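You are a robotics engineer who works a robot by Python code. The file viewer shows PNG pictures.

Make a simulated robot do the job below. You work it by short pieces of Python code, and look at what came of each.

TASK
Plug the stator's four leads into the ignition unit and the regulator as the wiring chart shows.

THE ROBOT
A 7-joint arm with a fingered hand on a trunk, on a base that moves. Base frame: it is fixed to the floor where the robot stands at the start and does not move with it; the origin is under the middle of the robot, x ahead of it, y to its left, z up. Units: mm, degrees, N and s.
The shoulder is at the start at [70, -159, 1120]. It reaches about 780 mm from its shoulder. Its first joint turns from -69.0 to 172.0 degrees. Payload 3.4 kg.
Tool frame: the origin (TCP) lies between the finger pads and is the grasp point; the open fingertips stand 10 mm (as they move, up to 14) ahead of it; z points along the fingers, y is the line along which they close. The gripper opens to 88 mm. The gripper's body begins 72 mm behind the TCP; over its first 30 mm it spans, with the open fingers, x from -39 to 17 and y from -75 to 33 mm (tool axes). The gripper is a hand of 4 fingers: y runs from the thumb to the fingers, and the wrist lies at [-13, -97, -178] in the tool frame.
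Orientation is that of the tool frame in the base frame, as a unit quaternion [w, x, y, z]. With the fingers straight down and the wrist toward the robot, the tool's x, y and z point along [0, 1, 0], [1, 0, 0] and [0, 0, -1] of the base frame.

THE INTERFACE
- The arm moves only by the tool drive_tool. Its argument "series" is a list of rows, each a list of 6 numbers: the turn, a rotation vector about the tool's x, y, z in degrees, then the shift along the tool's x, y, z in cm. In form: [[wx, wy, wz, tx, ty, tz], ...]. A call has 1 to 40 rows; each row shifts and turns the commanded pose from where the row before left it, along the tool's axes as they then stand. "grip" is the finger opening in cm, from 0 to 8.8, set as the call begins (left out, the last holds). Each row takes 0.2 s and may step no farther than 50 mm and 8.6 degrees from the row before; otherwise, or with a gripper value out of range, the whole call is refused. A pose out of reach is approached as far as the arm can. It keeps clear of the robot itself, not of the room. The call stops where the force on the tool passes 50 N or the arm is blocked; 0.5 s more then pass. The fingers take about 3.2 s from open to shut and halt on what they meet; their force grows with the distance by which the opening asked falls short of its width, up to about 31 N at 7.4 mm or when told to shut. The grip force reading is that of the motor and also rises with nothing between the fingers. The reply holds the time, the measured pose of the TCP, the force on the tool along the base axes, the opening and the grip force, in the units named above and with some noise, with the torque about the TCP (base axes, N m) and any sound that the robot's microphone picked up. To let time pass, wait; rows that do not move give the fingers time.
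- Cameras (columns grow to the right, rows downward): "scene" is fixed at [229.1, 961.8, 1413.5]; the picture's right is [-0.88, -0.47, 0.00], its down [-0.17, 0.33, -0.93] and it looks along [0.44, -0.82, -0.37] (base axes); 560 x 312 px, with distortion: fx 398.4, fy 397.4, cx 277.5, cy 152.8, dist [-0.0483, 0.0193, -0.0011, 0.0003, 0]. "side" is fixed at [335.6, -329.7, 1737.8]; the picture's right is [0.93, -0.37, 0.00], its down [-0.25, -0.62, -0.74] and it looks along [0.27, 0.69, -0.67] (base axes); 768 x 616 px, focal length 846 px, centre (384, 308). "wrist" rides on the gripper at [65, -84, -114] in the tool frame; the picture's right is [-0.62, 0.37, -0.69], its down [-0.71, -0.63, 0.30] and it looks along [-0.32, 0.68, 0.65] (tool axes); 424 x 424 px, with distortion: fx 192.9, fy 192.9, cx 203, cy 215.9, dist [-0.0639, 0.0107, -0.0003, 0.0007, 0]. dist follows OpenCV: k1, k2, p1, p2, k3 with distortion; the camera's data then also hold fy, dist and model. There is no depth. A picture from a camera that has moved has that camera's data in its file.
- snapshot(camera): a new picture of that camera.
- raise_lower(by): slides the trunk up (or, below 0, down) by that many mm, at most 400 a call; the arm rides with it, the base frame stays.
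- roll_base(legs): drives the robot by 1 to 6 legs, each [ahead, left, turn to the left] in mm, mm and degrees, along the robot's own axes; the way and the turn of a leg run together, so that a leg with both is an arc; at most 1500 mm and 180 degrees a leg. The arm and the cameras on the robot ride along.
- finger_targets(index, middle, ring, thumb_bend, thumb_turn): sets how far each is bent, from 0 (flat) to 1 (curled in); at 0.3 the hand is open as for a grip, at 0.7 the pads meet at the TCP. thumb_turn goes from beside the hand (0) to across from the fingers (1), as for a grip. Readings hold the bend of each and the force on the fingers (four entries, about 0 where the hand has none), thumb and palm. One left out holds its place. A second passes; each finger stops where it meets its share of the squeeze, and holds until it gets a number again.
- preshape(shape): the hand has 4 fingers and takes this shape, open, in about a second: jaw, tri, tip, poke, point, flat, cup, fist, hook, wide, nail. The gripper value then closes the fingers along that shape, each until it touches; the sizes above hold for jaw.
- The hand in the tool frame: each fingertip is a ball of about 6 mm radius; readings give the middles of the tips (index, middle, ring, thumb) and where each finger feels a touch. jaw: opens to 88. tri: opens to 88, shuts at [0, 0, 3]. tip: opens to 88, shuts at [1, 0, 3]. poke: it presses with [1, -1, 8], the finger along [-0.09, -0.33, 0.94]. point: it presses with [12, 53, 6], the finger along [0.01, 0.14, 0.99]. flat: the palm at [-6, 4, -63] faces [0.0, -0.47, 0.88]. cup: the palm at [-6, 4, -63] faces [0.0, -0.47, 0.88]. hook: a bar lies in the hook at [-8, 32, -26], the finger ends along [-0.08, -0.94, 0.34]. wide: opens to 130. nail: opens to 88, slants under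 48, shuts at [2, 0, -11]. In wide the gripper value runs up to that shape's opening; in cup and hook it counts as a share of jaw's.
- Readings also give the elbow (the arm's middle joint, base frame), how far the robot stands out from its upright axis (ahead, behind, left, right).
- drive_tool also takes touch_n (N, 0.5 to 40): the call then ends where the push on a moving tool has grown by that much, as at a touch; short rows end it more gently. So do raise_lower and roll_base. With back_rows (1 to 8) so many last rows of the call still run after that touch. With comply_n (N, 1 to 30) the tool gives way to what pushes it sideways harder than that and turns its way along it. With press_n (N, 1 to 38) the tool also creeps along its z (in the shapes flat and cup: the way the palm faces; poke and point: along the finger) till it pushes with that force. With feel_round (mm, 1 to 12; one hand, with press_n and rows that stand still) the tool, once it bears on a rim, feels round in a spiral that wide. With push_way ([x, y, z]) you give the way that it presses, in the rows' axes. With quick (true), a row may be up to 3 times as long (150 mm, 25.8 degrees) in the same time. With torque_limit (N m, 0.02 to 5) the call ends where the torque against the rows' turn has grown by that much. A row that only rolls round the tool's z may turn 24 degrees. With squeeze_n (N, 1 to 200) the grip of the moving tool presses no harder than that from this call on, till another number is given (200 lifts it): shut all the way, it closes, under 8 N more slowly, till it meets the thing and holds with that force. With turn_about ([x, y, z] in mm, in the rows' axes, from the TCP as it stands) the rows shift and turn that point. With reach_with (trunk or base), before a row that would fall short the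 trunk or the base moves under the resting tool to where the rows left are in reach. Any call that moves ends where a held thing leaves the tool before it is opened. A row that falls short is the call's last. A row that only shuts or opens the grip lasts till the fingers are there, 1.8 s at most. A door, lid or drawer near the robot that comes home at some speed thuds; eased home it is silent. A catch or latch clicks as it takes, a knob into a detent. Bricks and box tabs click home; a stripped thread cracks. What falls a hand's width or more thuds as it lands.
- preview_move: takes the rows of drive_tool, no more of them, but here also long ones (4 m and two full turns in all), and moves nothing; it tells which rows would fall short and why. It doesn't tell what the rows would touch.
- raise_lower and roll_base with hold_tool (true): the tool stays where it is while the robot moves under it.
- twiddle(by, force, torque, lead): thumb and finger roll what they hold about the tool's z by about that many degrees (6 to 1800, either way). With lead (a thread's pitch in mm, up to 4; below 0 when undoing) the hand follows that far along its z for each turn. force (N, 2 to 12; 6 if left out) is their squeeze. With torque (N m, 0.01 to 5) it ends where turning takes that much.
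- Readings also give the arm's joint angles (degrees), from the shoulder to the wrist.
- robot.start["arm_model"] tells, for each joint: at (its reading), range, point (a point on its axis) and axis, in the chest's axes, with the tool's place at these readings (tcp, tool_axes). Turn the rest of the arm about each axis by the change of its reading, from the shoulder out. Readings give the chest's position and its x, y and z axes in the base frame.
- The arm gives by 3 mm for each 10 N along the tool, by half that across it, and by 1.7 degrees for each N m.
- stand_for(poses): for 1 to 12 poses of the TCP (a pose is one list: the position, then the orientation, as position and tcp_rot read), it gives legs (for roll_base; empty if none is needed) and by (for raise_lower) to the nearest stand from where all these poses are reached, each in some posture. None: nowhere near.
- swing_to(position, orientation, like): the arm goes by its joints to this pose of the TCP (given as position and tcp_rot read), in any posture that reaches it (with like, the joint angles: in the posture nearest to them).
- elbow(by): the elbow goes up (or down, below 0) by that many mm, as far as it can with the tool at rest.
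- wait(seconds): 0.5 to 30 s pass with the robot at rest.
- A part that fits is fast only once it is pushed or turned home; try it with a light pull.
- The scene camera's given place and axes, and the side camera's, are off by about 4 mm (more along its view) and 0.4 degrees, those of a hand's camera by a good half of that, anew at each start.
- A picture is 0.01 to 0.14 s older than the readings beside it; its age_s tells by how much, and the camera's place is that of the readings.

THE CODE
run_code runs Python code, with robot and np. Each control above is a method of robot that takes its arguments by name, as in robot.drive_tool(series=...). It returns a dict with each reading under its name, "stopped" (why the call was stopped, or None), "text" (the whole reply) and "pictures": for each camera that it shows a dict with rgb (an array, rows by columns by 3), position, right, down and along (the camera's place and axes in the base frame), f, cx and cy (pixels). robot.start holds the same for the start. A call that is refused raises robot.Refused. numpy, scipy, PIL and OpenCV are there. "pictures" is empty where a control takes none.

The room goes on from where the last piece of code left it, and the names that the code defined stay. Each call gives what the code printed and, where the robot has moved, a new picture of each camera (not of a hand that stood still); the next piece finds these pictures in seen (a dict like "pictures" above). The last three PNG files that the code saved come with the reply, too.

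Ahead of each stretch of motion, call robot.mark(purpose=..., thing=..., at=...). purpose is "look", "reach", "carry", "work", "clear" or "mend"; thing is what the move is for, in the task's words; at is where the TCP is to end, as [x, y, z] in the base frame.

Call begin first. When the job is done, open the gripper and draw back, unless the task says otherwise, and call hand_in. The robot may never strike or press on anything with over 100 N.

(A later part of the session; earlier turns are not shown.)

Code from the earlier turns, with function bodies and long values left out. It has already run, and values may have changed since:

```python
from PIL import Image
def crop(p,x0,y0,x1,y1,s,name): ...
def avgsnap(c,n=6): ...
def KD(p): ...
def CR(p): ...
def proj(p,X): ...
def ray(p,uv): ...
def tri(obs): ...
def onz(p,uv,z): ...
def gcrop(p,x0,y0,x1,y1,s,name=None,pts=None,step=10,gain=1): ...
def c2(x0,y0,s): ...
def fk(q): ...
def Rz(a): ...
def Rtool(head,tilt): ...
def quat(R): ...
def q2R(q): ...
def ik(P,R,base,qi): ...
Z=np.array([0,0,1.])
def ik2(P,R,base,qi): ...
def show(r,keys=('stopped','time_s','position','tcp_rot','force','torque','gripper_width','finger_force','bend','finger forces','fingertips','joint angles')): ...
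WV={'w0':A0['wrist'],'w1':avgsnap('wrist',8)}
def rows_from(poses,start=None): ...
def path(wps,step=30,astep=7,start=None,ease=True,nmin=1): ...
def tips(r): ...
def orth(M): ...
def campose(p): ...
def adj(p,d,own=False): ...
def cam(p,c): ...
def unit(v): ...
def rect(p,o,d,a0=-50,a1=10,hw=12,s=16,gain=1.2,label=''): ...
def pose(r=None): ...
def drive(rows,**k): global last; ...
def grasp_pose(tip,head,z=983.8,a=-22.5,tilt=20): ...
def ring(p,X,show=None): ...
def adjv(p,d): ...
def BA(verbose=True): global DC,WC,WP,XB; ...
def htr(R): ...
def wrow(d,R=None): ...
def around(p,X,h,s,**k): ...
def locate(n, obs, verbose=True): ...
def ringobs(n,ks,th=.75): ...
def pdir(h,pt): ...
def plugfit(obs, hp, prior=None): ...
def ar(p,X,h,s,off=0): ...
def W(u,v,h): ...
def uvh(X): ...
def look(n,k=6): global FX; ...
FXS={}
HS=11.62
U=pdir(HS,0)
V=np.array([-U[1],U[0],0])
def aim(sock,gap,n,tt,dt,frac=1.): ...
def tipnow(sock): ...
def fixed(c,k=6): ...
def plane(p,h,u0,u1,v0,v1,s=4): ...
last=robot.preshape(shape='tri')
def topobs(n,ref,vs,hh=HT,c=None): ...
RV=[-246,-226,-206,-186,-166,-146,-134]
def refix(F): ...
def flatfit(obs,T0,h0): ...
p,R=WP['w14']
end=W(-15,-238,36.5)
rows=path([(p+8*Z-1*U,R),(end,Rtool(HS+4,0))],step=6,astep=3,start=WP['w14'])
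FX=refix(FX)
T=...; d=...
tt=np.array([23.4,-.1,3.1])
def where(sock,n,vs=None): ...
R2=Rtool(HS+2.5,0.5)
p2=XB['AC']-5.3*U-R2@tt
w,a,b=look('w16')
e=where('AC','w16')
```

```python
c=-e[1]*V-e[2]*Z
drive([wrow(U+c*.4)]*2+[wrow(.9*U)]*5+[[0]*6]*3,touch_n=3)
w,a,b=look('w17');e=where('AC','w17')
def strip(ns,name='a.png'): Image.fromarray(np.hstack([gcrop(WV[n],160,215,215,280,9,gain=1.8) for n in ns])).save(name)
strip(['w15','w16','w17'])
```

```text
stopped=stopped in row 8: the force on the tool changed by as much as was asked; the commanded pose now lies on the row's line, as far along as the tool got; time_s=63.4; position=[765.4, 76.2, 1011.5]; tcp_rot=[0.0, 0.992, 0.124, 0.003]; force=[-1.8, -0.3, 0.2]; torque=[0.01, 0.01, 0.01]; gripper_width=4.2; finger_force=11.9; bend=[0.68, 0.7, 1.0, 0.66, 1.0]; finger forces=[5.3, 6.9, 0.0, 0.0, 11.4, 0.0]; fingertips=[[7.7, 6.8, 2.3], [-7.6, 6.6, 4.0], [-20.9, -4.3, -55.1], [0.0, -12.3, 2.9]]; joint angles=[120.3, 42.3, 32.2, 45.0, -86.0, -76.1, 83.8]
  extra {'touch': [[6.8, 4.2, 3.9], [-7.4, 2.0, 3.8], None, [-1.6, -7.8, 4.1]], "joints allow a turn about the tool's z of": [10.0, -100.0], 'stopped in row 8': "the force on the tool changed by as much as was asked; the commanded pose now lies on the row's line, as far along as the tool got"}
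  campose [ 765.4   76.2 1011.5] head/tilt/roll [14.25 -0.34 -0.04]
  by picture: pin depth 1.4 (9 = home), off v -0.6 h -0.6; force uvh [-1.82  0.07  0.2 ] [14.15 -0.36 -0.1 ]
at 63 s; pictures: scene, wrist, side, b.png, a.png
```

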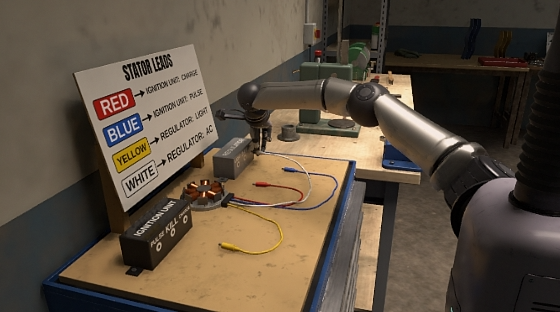

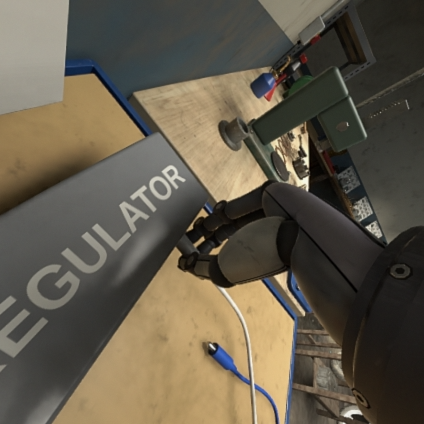

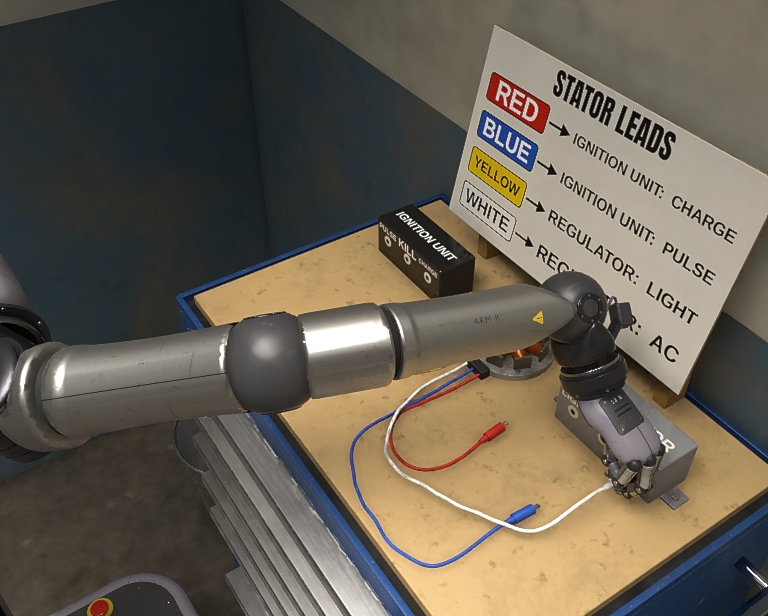

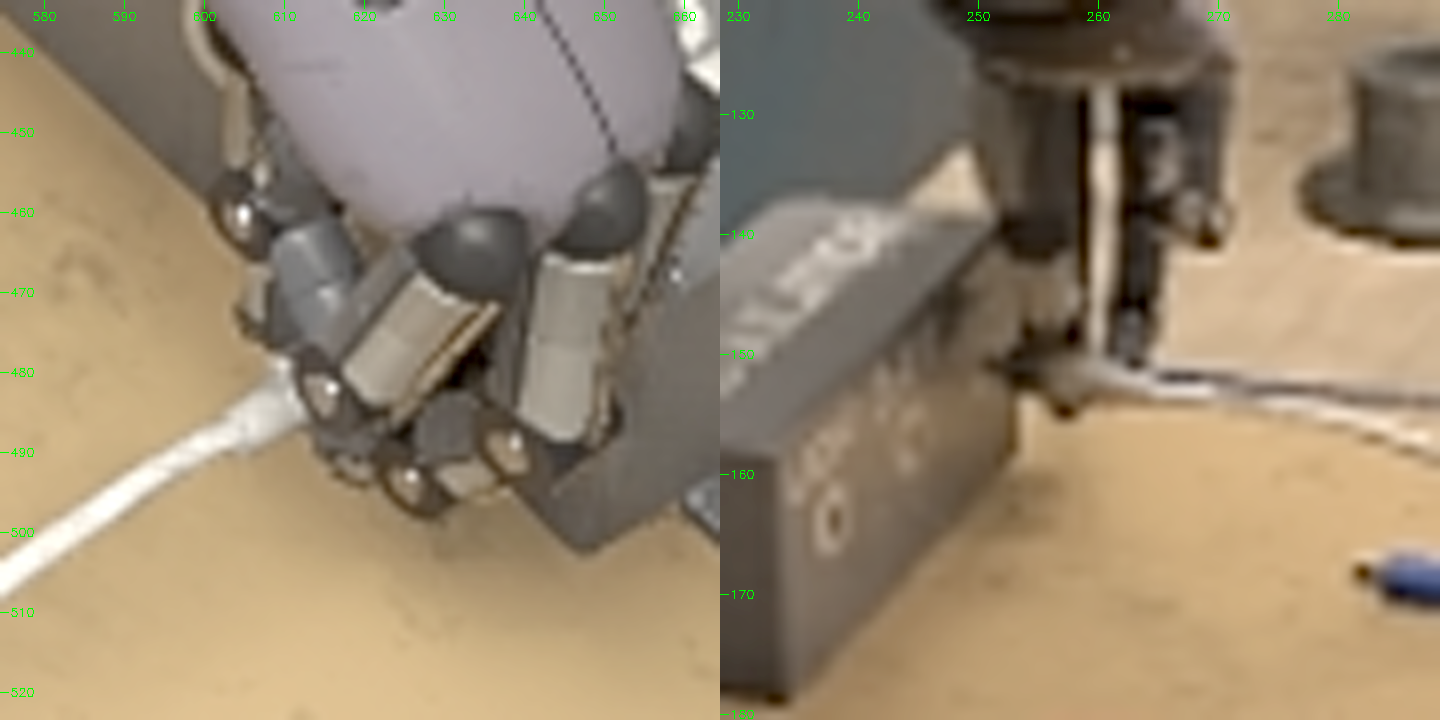

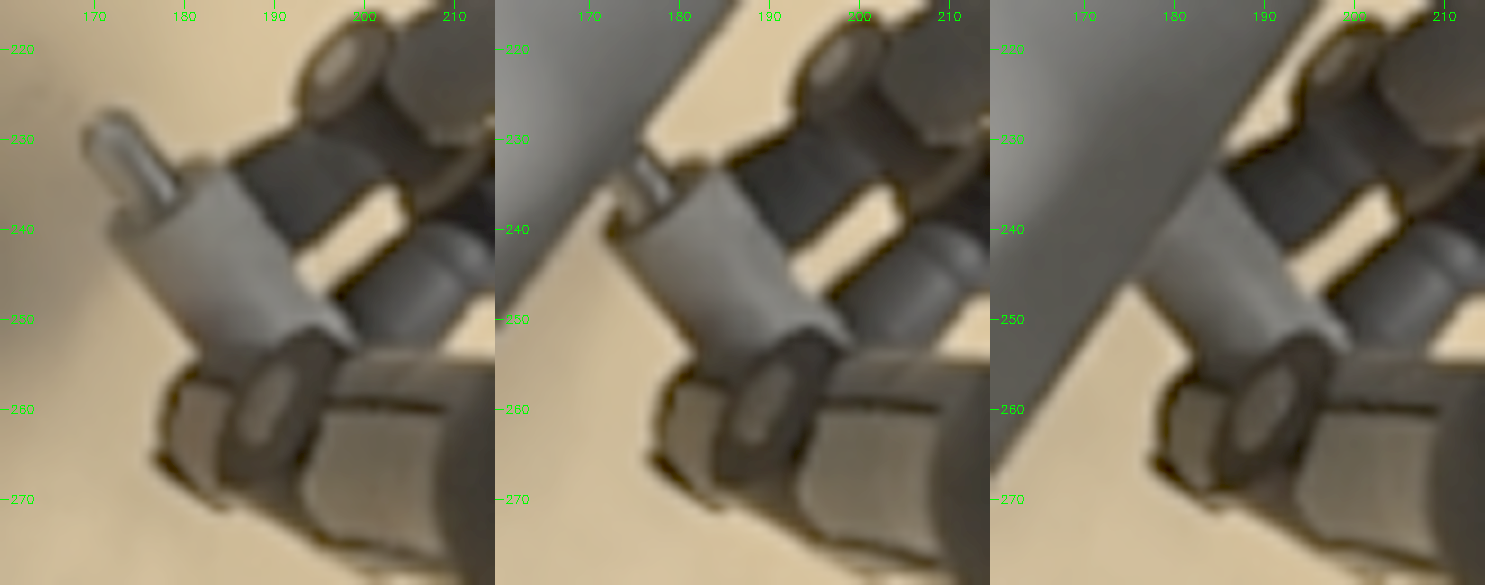

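```python
pw=[float(x) for x in pose()[1].T@U]
r=drive([[0]*6]*3,press_n=5,feel_round=2.5,push_way=pw);print(r['text'][-500:])
w,a,b=look('w18');e=where('AC','w18')
strip(['w15','w17','w18'])
```

```text
stopped=None; time_s=80.4; position=[768.4, 73.6, 1014.1]; tcp_rot=[-0.001, 0.991, 0.133, -0.003]; force=[-5.4, 0.7, 0.0]; torque=[-0.03, 0.03, 0.03]; gripper_width=3.0; finger_force=11.9; bend=[0.68, 0.68, 1.0, 0.66, 1.0]; finger forces=[4.3, 6.5, 0.0, 0.1, 12.5, 0.0]; fingertips=[[6.6, 6.5, 4.1], [-7.1, 6.9, 4.1], [-20.9, -4.3, -55.1], [-0.9, -11.1, 2.3]]; joint angles=[118.8, 40.5, 30.8, 40.7, -82.8, -75.2, 79.9]
  extra {'mean force': [-2.76, -0.28, -0.38], 'touch': [[7.2, 3.3, 5.2], [-8.5, 4.1, 4.8], None, [-1.0, -8.1, 3.6]], "joints allow a turn about the tool's z of": [10.0, -100.0], 'the tool went since the first touch': [3.0, -2.9, 2.5]}
  campose [ 768.4   73.6 1014.1] head/tilt/roll [15.29  0.33  0.16]
, [-8.5, 4.1, 4.8], -, [-1.0, -8.1, 3.6]]
joint angles: [118.8, 40.5, 30.8, 40.7, -82.8, -75.2, 79.9]
elbow: [441.4, 197.9, 1204.4]
joints allow a turn about the tool's z of: [10.0, -100.0]
the tool went since the first touch: [3.0, -2.9, 2.5]
trunk travel left (down, up): [-743.0, 97.0]
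robot x, y, heading: [104.6, 459.1, 12.5]
stands out: [651.0, 254.0, 252.0, 559.0]
chest position: [99.7, 455.5, 1120.5]
chest axes: [[0.9769, 0.2135, 0.0006], [-0.2135, 0.9769, 0.0014], [-0.0003, -0.0015, 1.0]]
  by picture: pin depth 4.0 (9 = home), off v -3.9 h 1.3; force uvh [-2.76  0.28 -0.38] [15.3   0.27  0.08]
at 80 s; pictures: scene, wrist, side, b.png, a.png
```

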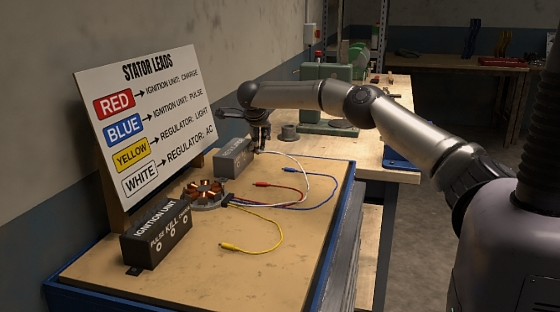

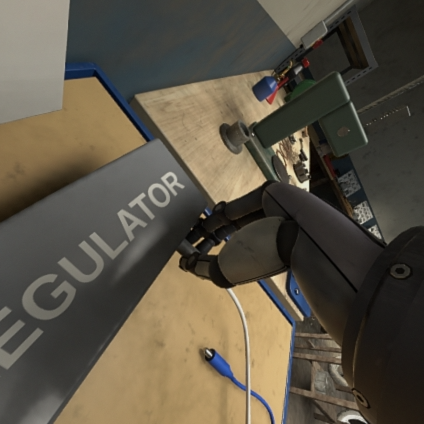

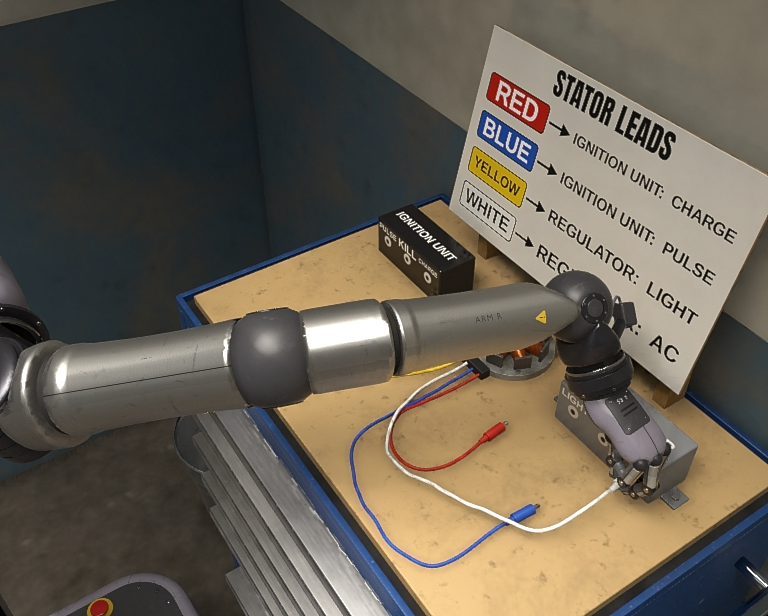

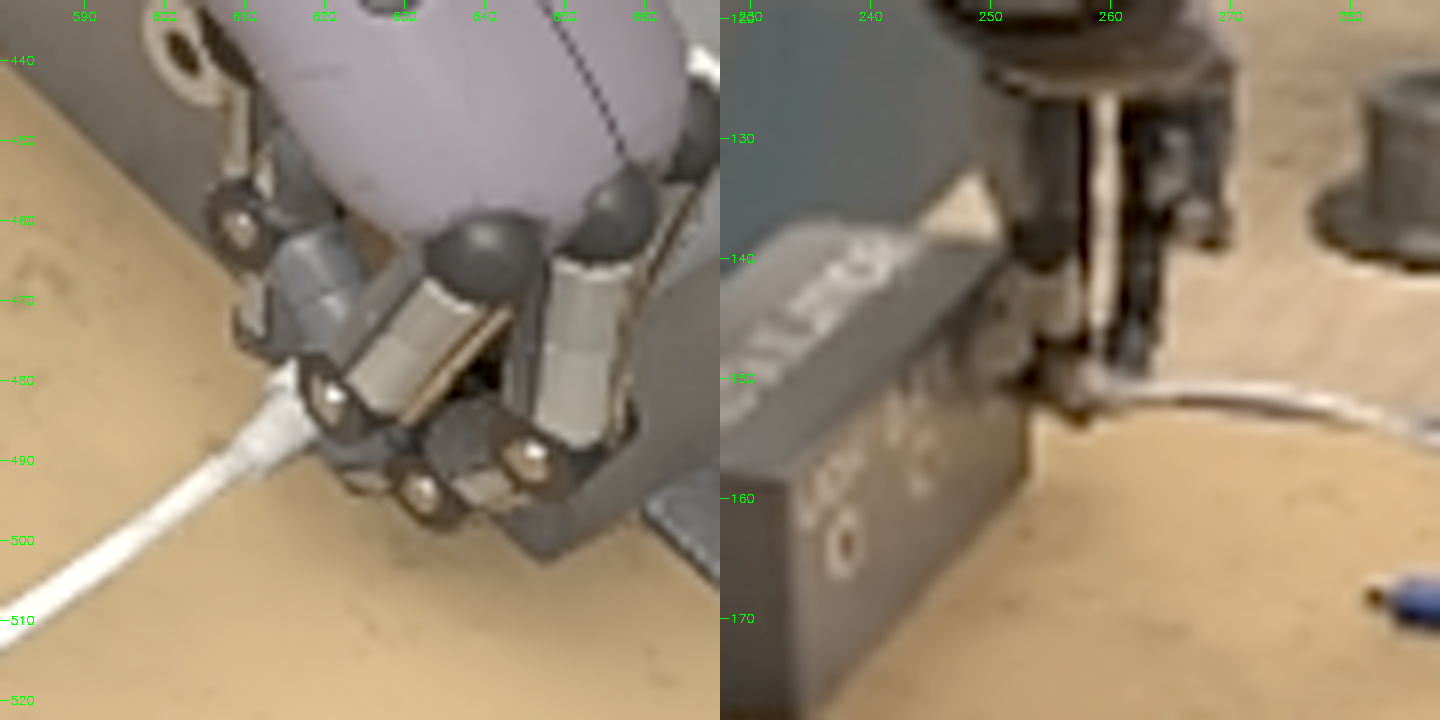

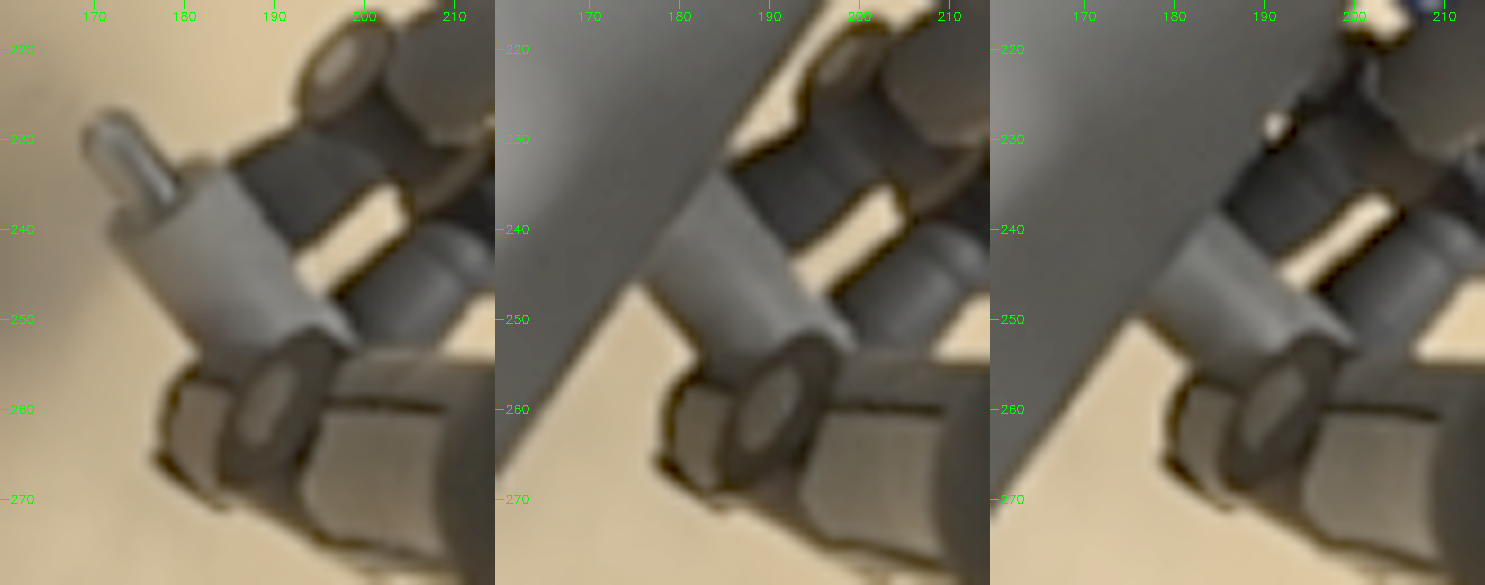

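```python
def sidecrop(n):
    F=refix(FXS[n]);return gcrop(F['side'],585,470,625,505,16)
Image.fromarray(np.vstack([np.hstack([sidecrop(n) for n in ns]) for ns in(('w15','w16'),('w17','w18'))])).save('a.png')
Image.fromarray(np.vstack([np.hstack([gcrop(FXS[n]['scene'],243,142,283,162,16,gain=1.5,pts=proj(WC['scene'],[XB['AC'],XB['AC']-43*U,XB['AC']-70*U])) for n in ns]) for ns in(('w15','w16'),('w17','w18'))])).save('b.png')
ims=[]
for n in('w16','w17','w18'):
    ims.append(np.hstack([rect(p,XB['AC'],U,a0=-62,a1=3,hw=11,s=11,gain=g,label=n) for p,g in((WC[n],1.8),(refix(FXS[n])['side'],.8))]))
Image.fromarray(np.vstack(ims)).save('c.png')
```

```text
at 80 s; pictures: a.png, b.png, c.png
```

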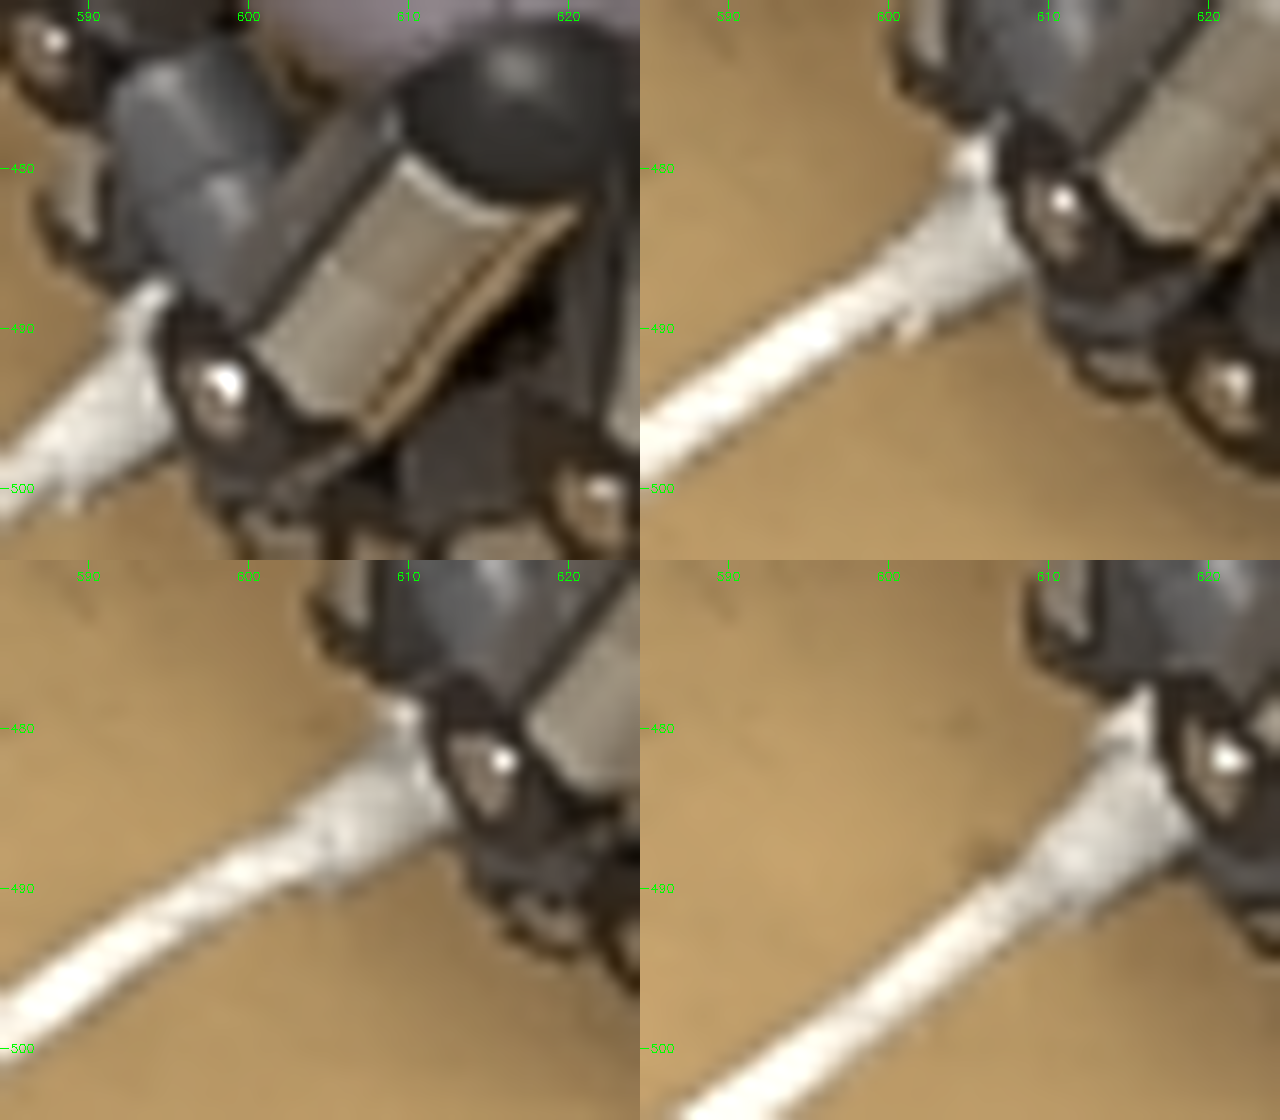

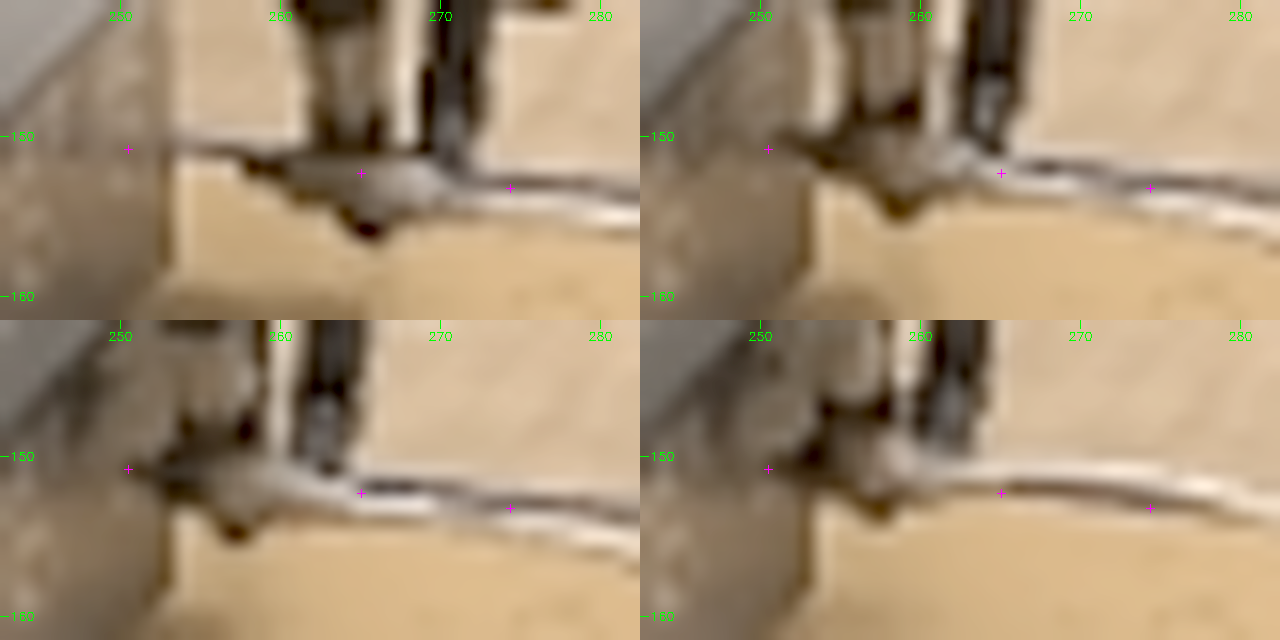

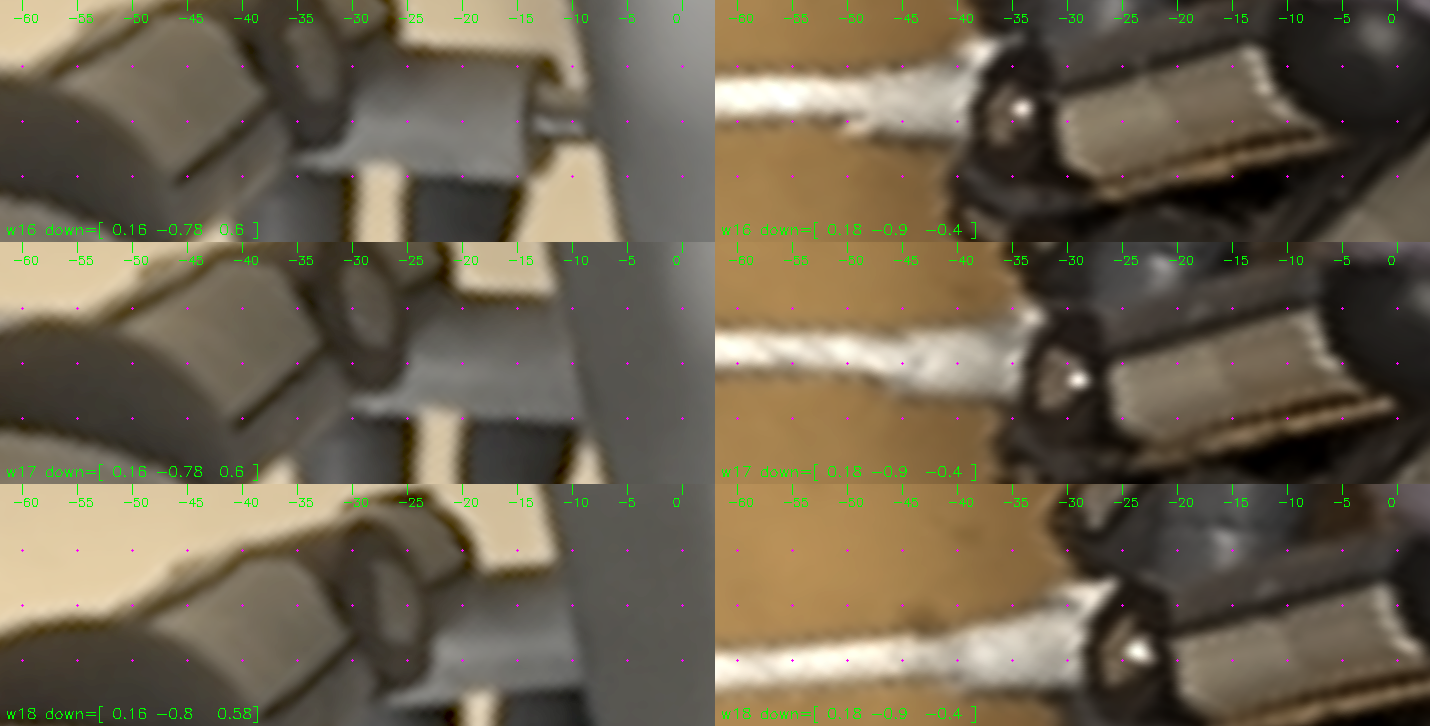

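```python
p,R=WP['w18'];R2=Rtool(HS+2.5,0.6)
p2=XB['AC']+(e[0])*U-0.3*V-0.4*Z-R2@tt;print(np.array([U,V,Z])@(p2-p))
rows=path([(p2,R2)],step=1.2,start=WP['w18'])
drive(rows+[[0]*6]*3,press_n=6,push_way=pw)
w,a,b=look('w19');e=where('AC','w19')
def axisview(sock,ns,name='c.png'):
    ims=[np.hstack([rect(p,XB[sock],U,a0=-62,a1=3,hw=11,s=11,gain=g,label=n) for p,g in((WC[n],1.8),(refix(FXS[n])['side'],1.))]) for n in ns]
    Image.fromarray(np.vstack(ims)).save(name)
strip(['w17','w18','w19']);axisview('AC',['w17','w18','w19'])
```

```text
[-0.07  4.12 -2.03]
stopped=None; time_s=82.5; position=[768.1, 78.1, 1013.8]; tcp_rot=[-0.002, 0.993, 0.121, 0.003]; force=[-4.6, -0.5, 0.4]; torque=[0.01, 0.01, 0.01]; gripper_width=4.8; finger_force=12.7; bend=[0.68, 0.69, 1.0, 0.65, 1.0]; finger forces=[6.7, 5.7, 0.1, 0.0, 12.2, 0.0]; fingertips=[[6.8, 8.0, 4.3], [-8.5, 7.0, 3.8], [-20.9, -4.3, -55.1], [0.1, -10.9, 1.8]]; joint angles=[119.8, 40.8, 30.2, 43.0, -83.1, -75.3, 83.1]
  extra {'mean force': [-5.85, -1.37, 0.28], 'touch': [[7.1, 4.7, 4.7], [-8.4, 2.7, 5.4], None, [-0.2, -7.6, 3.1]], "joints allow a turn about the tool's z of": [10.0, -100.0]}
  campose [ 768.1   78.1 1013.8] head/tilt/roll [13.89 -0.37  0.19]
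  by picture: pin depth 3.7 (9 = home), off v 0.1 h 0.2; force uvh [-6.01 -0.16  0.28] [13.96 -0.51  0.21]
at 82 s; pictures: scene, wrist, side, b.png, a.png, c.png
```

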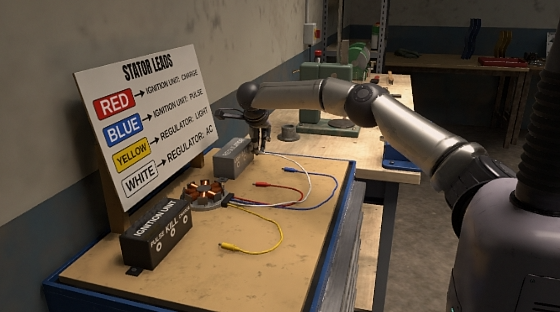

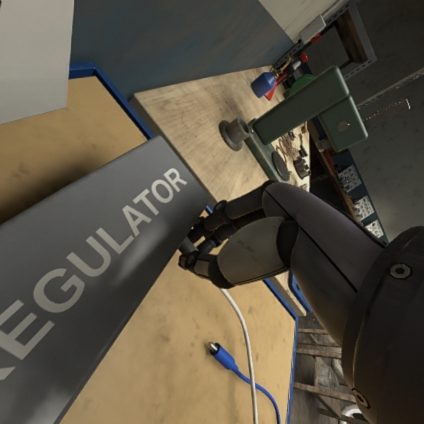

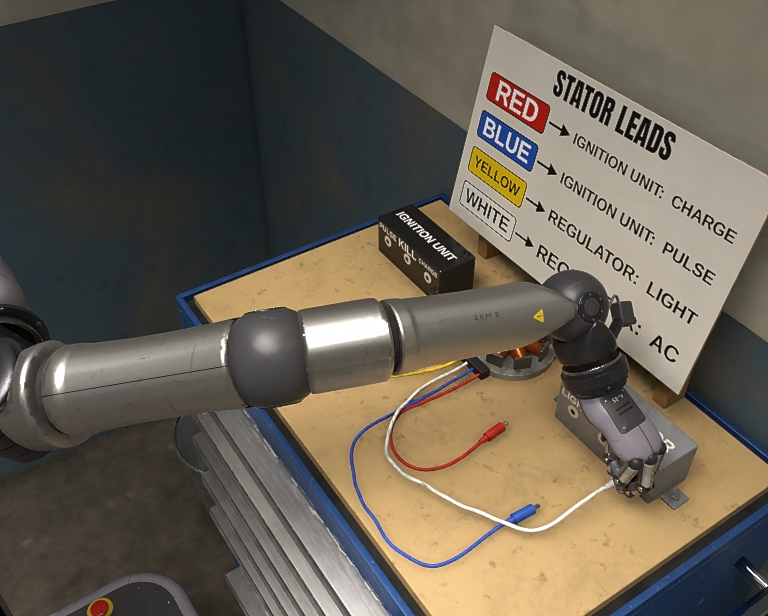

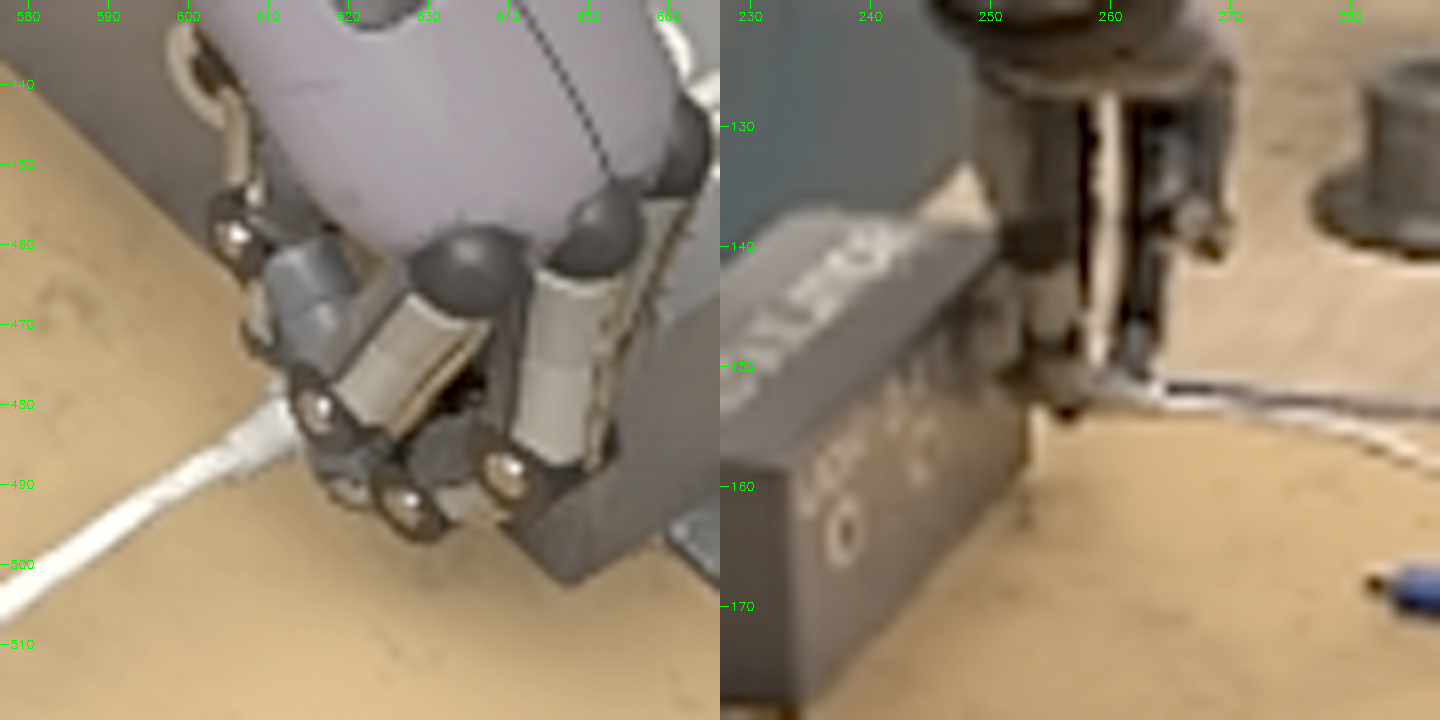

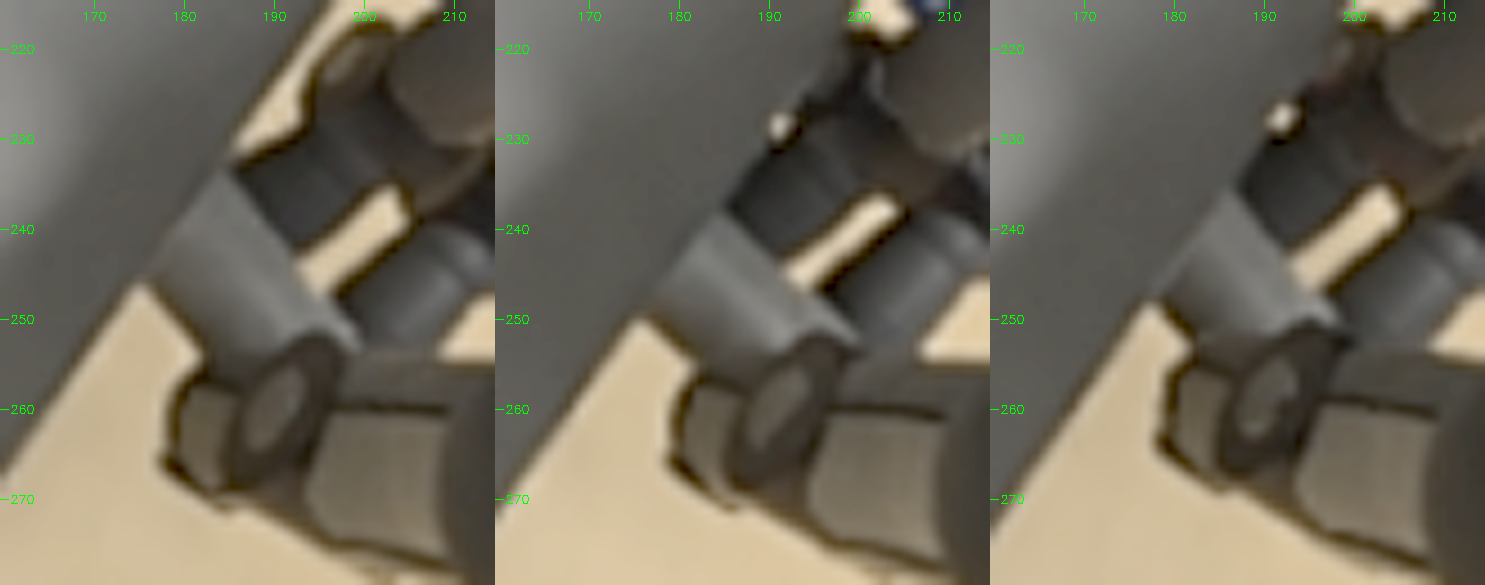

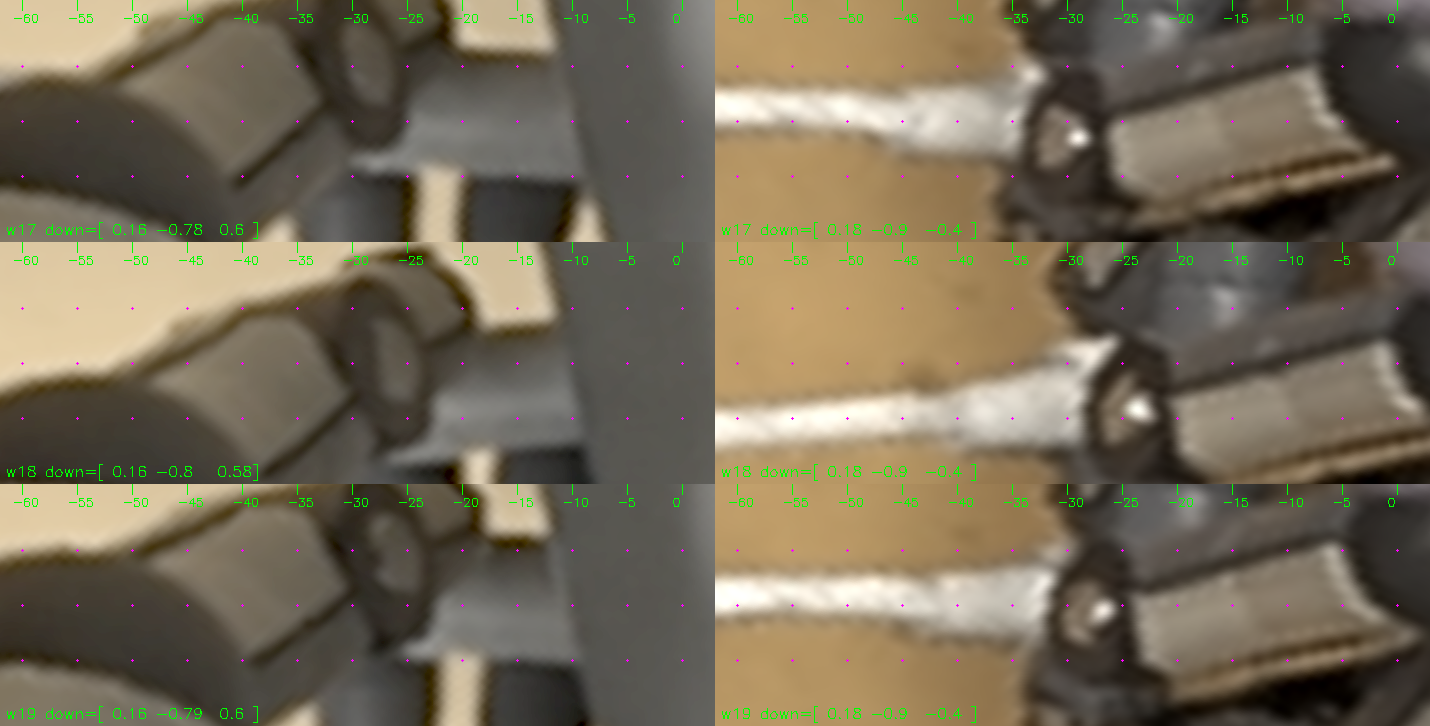

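```python
drive([wrow(.7*U-.12*V)]*4+[[0]*6]*3)
w,a,b=look('w20');e=where('AC','w20')
strip(['w17','w19','w20']);axisview('AC',['w17','w19','w20'])
```

```text
stopped=None; time_s=83.9; position=[768.8, 76.7, 1013.3]; tcp_rot=[-0.002, 0.993, 0.121, 0.003]; force=[-9.3, -0.6, 0.7]; torque=[-0.01, 0.03, 0.04]; gripper_width=4.8; finger_force=12.2; bend=[0.68, 0.69, 1.0, 0.65, 1.0]; finger forces=[5.7, 6.3, 0.0, 0.0, 12.7, 0.1]; fingertips=[[7.6, 7.8, 3.4], [-8.5, 7.0, 3.8], [-20.9, -4.3, -55.1], [0.1, -10.9, 1.8]]; joint angles=[118.8, 40.2, 30.5, 41.2, -82.5, -75.3, 82.1]
  extra {'mean force': [-8.25, -1.02, 0.29], 'touch': [[7.2, 4.1, 4.2], [-8.9, 4.2, 5.2], None, [-0.3, -6.4, 2.2]], "joints allow a turn about the tool's z of": [10.0, -100.0]}
  campose [ 768.8   76.7 1013.3] head/tilt/roll [13.89 -0.37  0.19]
  by picture: pin depth 4.5 (9 = home), off v -1.0 h 0.1; force uvh [-8.29  0.66  0.29] [13.97 -0.45  0.15]
at 84 s; pictures: scene, wrist, side, b.png, a.png, c.png
```

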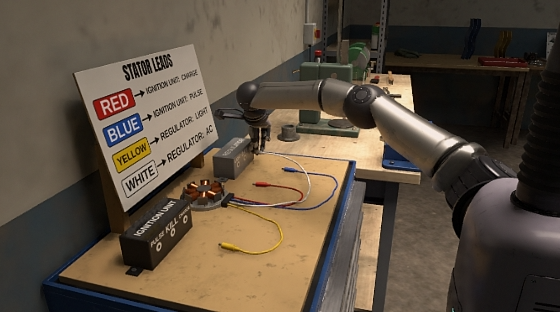

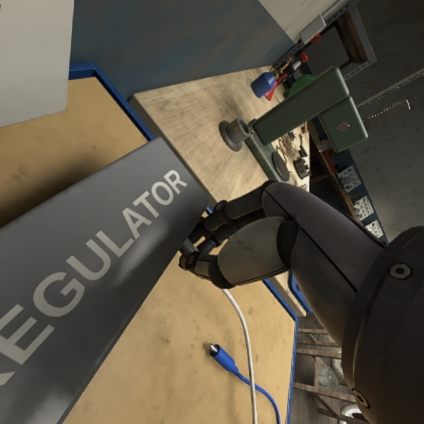

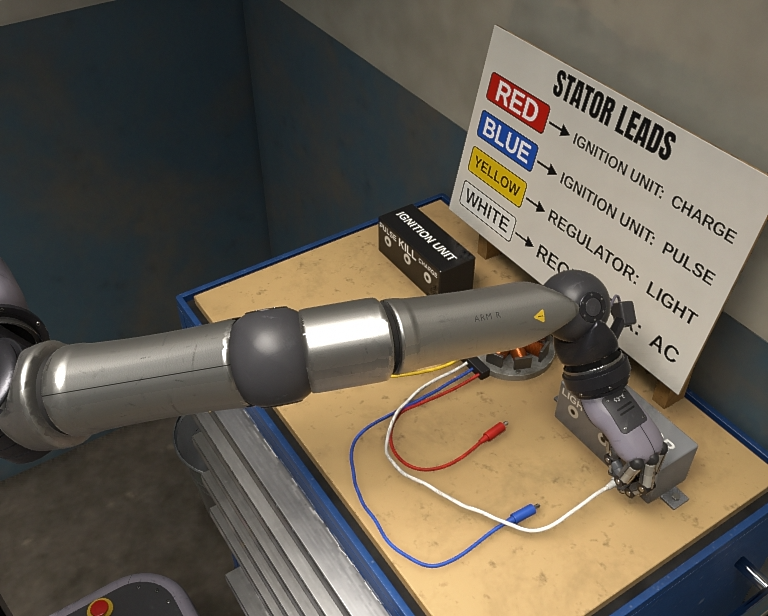

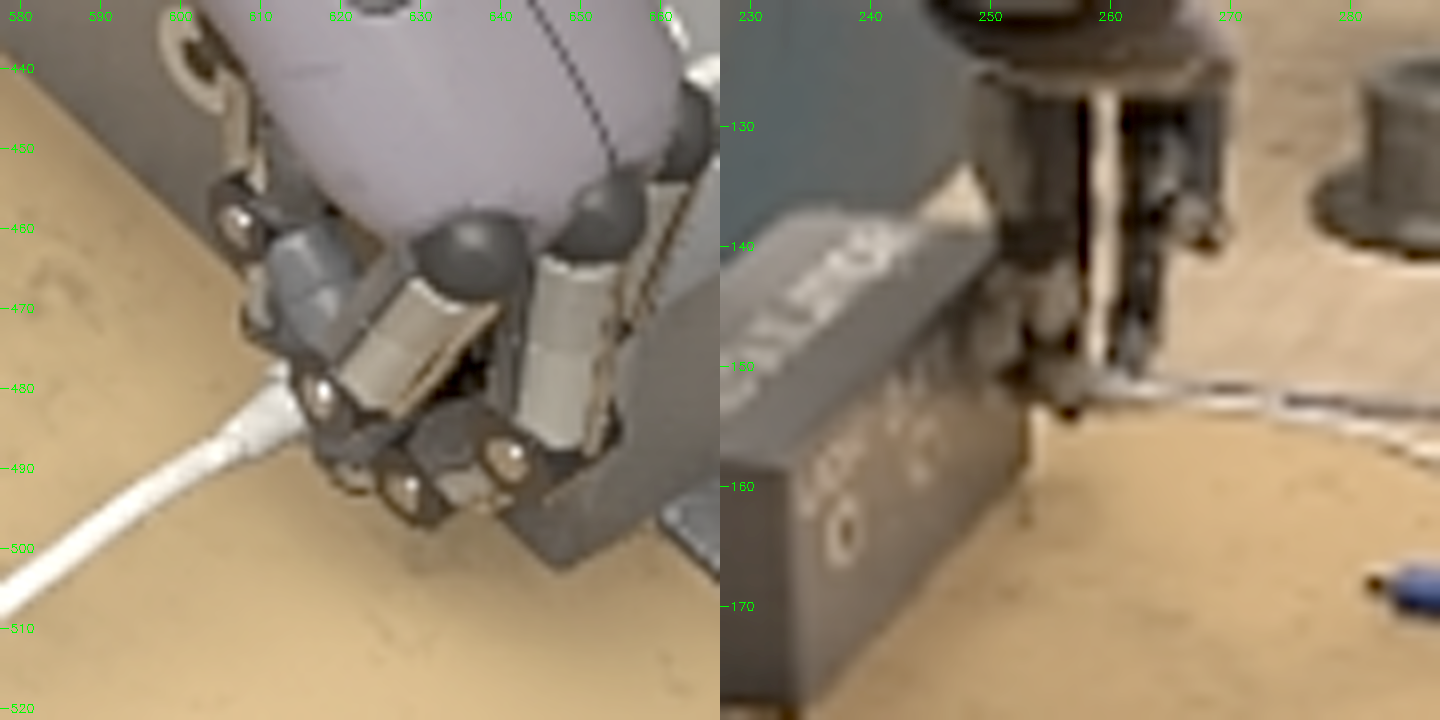

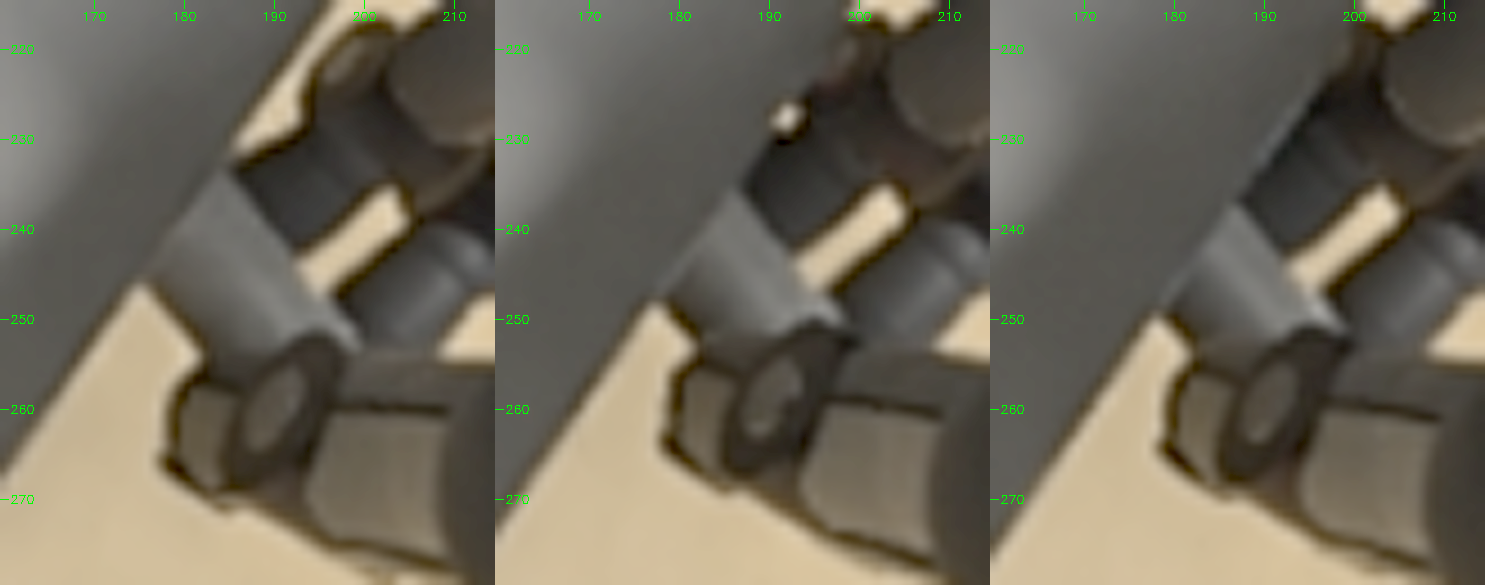

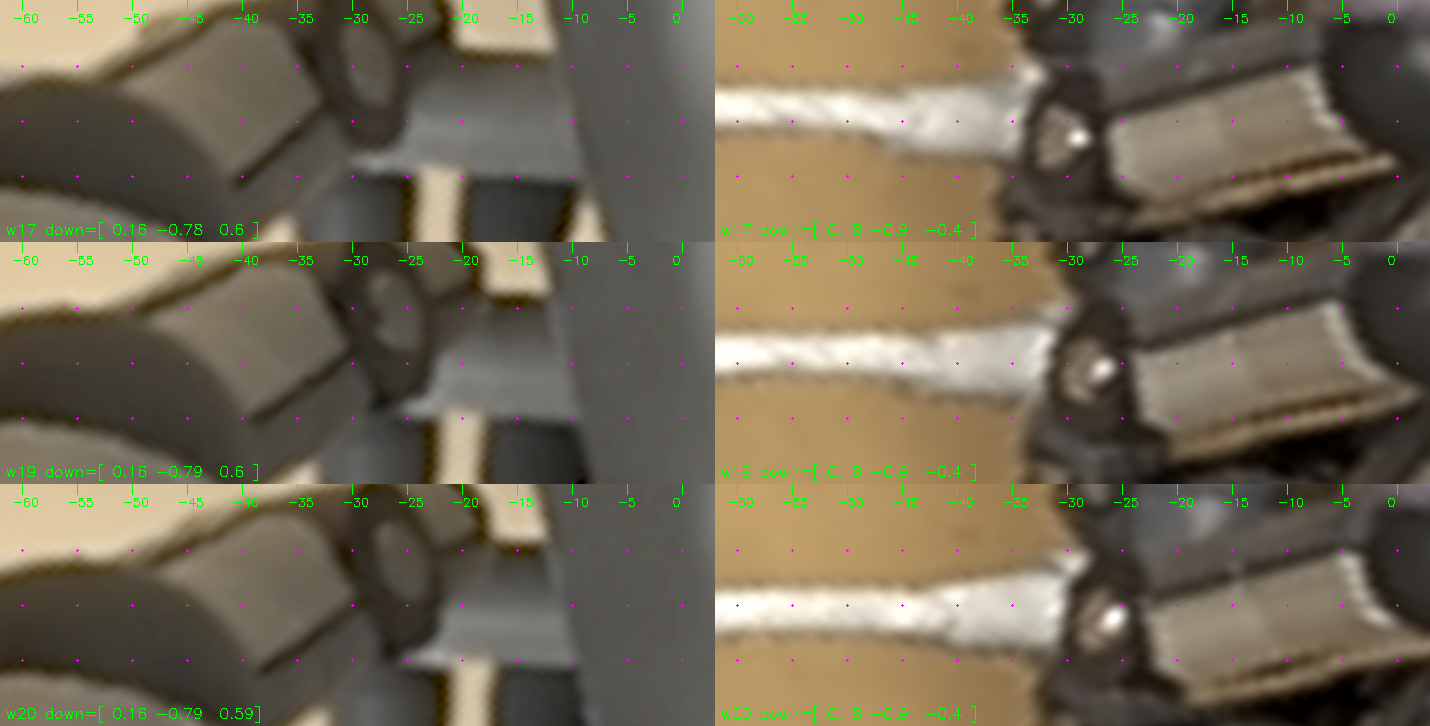

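```python
drive([[0]*6]*6,press_n=12,push_way=pw)
w,a,b=look('w21');e=where('AC','w21')
strip(['w17','w20','w21']);axisview('AC',['w17','w20','w21'])
```

```text
stopped=None; time_s=85.3; position=[769.7, 76.9, 1011.0]; tcp_rot=[-0.003, 0.993, 0.121, 0.002]; force=[-9.7, -1.1, 0.6]; torque=[-0.03, 0.06, 0.05]; gripper_width=4.9; finger_force=12.0; bend=[0.68, 0.69, 1.0, 0.65, 1.0]; finger forces=[5.4, 6.6, 0.0, 0.0, 12.9, 0.1]; fingertips=[[7.3, 7.3, 3.7], [-8.5, 7.0, 3.8], [-20.9, -4.3, -55.1], [-1.1, -10.8, 2.0]]; joint angles=[118.1, 39.8, 30.7, 40.0, -82.1, -75.4, 81.6]
  extra {'mean force': [-9.58, -1.71, 0.26], 'touch': [[6.5, 3.4, 3.9], [-8.3, 4.2, 5.4], None, [-1.2, -7.2, 2.8]], "joints allow a turn about the tool's z of": [10.0, -100.0]}
  campose [ 769.7   76.9 1011. ] head/tilt/roll [13.89 -0.27  0.31]
  by picture: pin depth 5.4 (9 = home), off v -1.6 h -0.3; force uvh [-9.73  0.25  0.26] [13.93 -0.38  0.23]
at 85 s; pictures: scene, wrist, side, b.png, a.png, c.png
```

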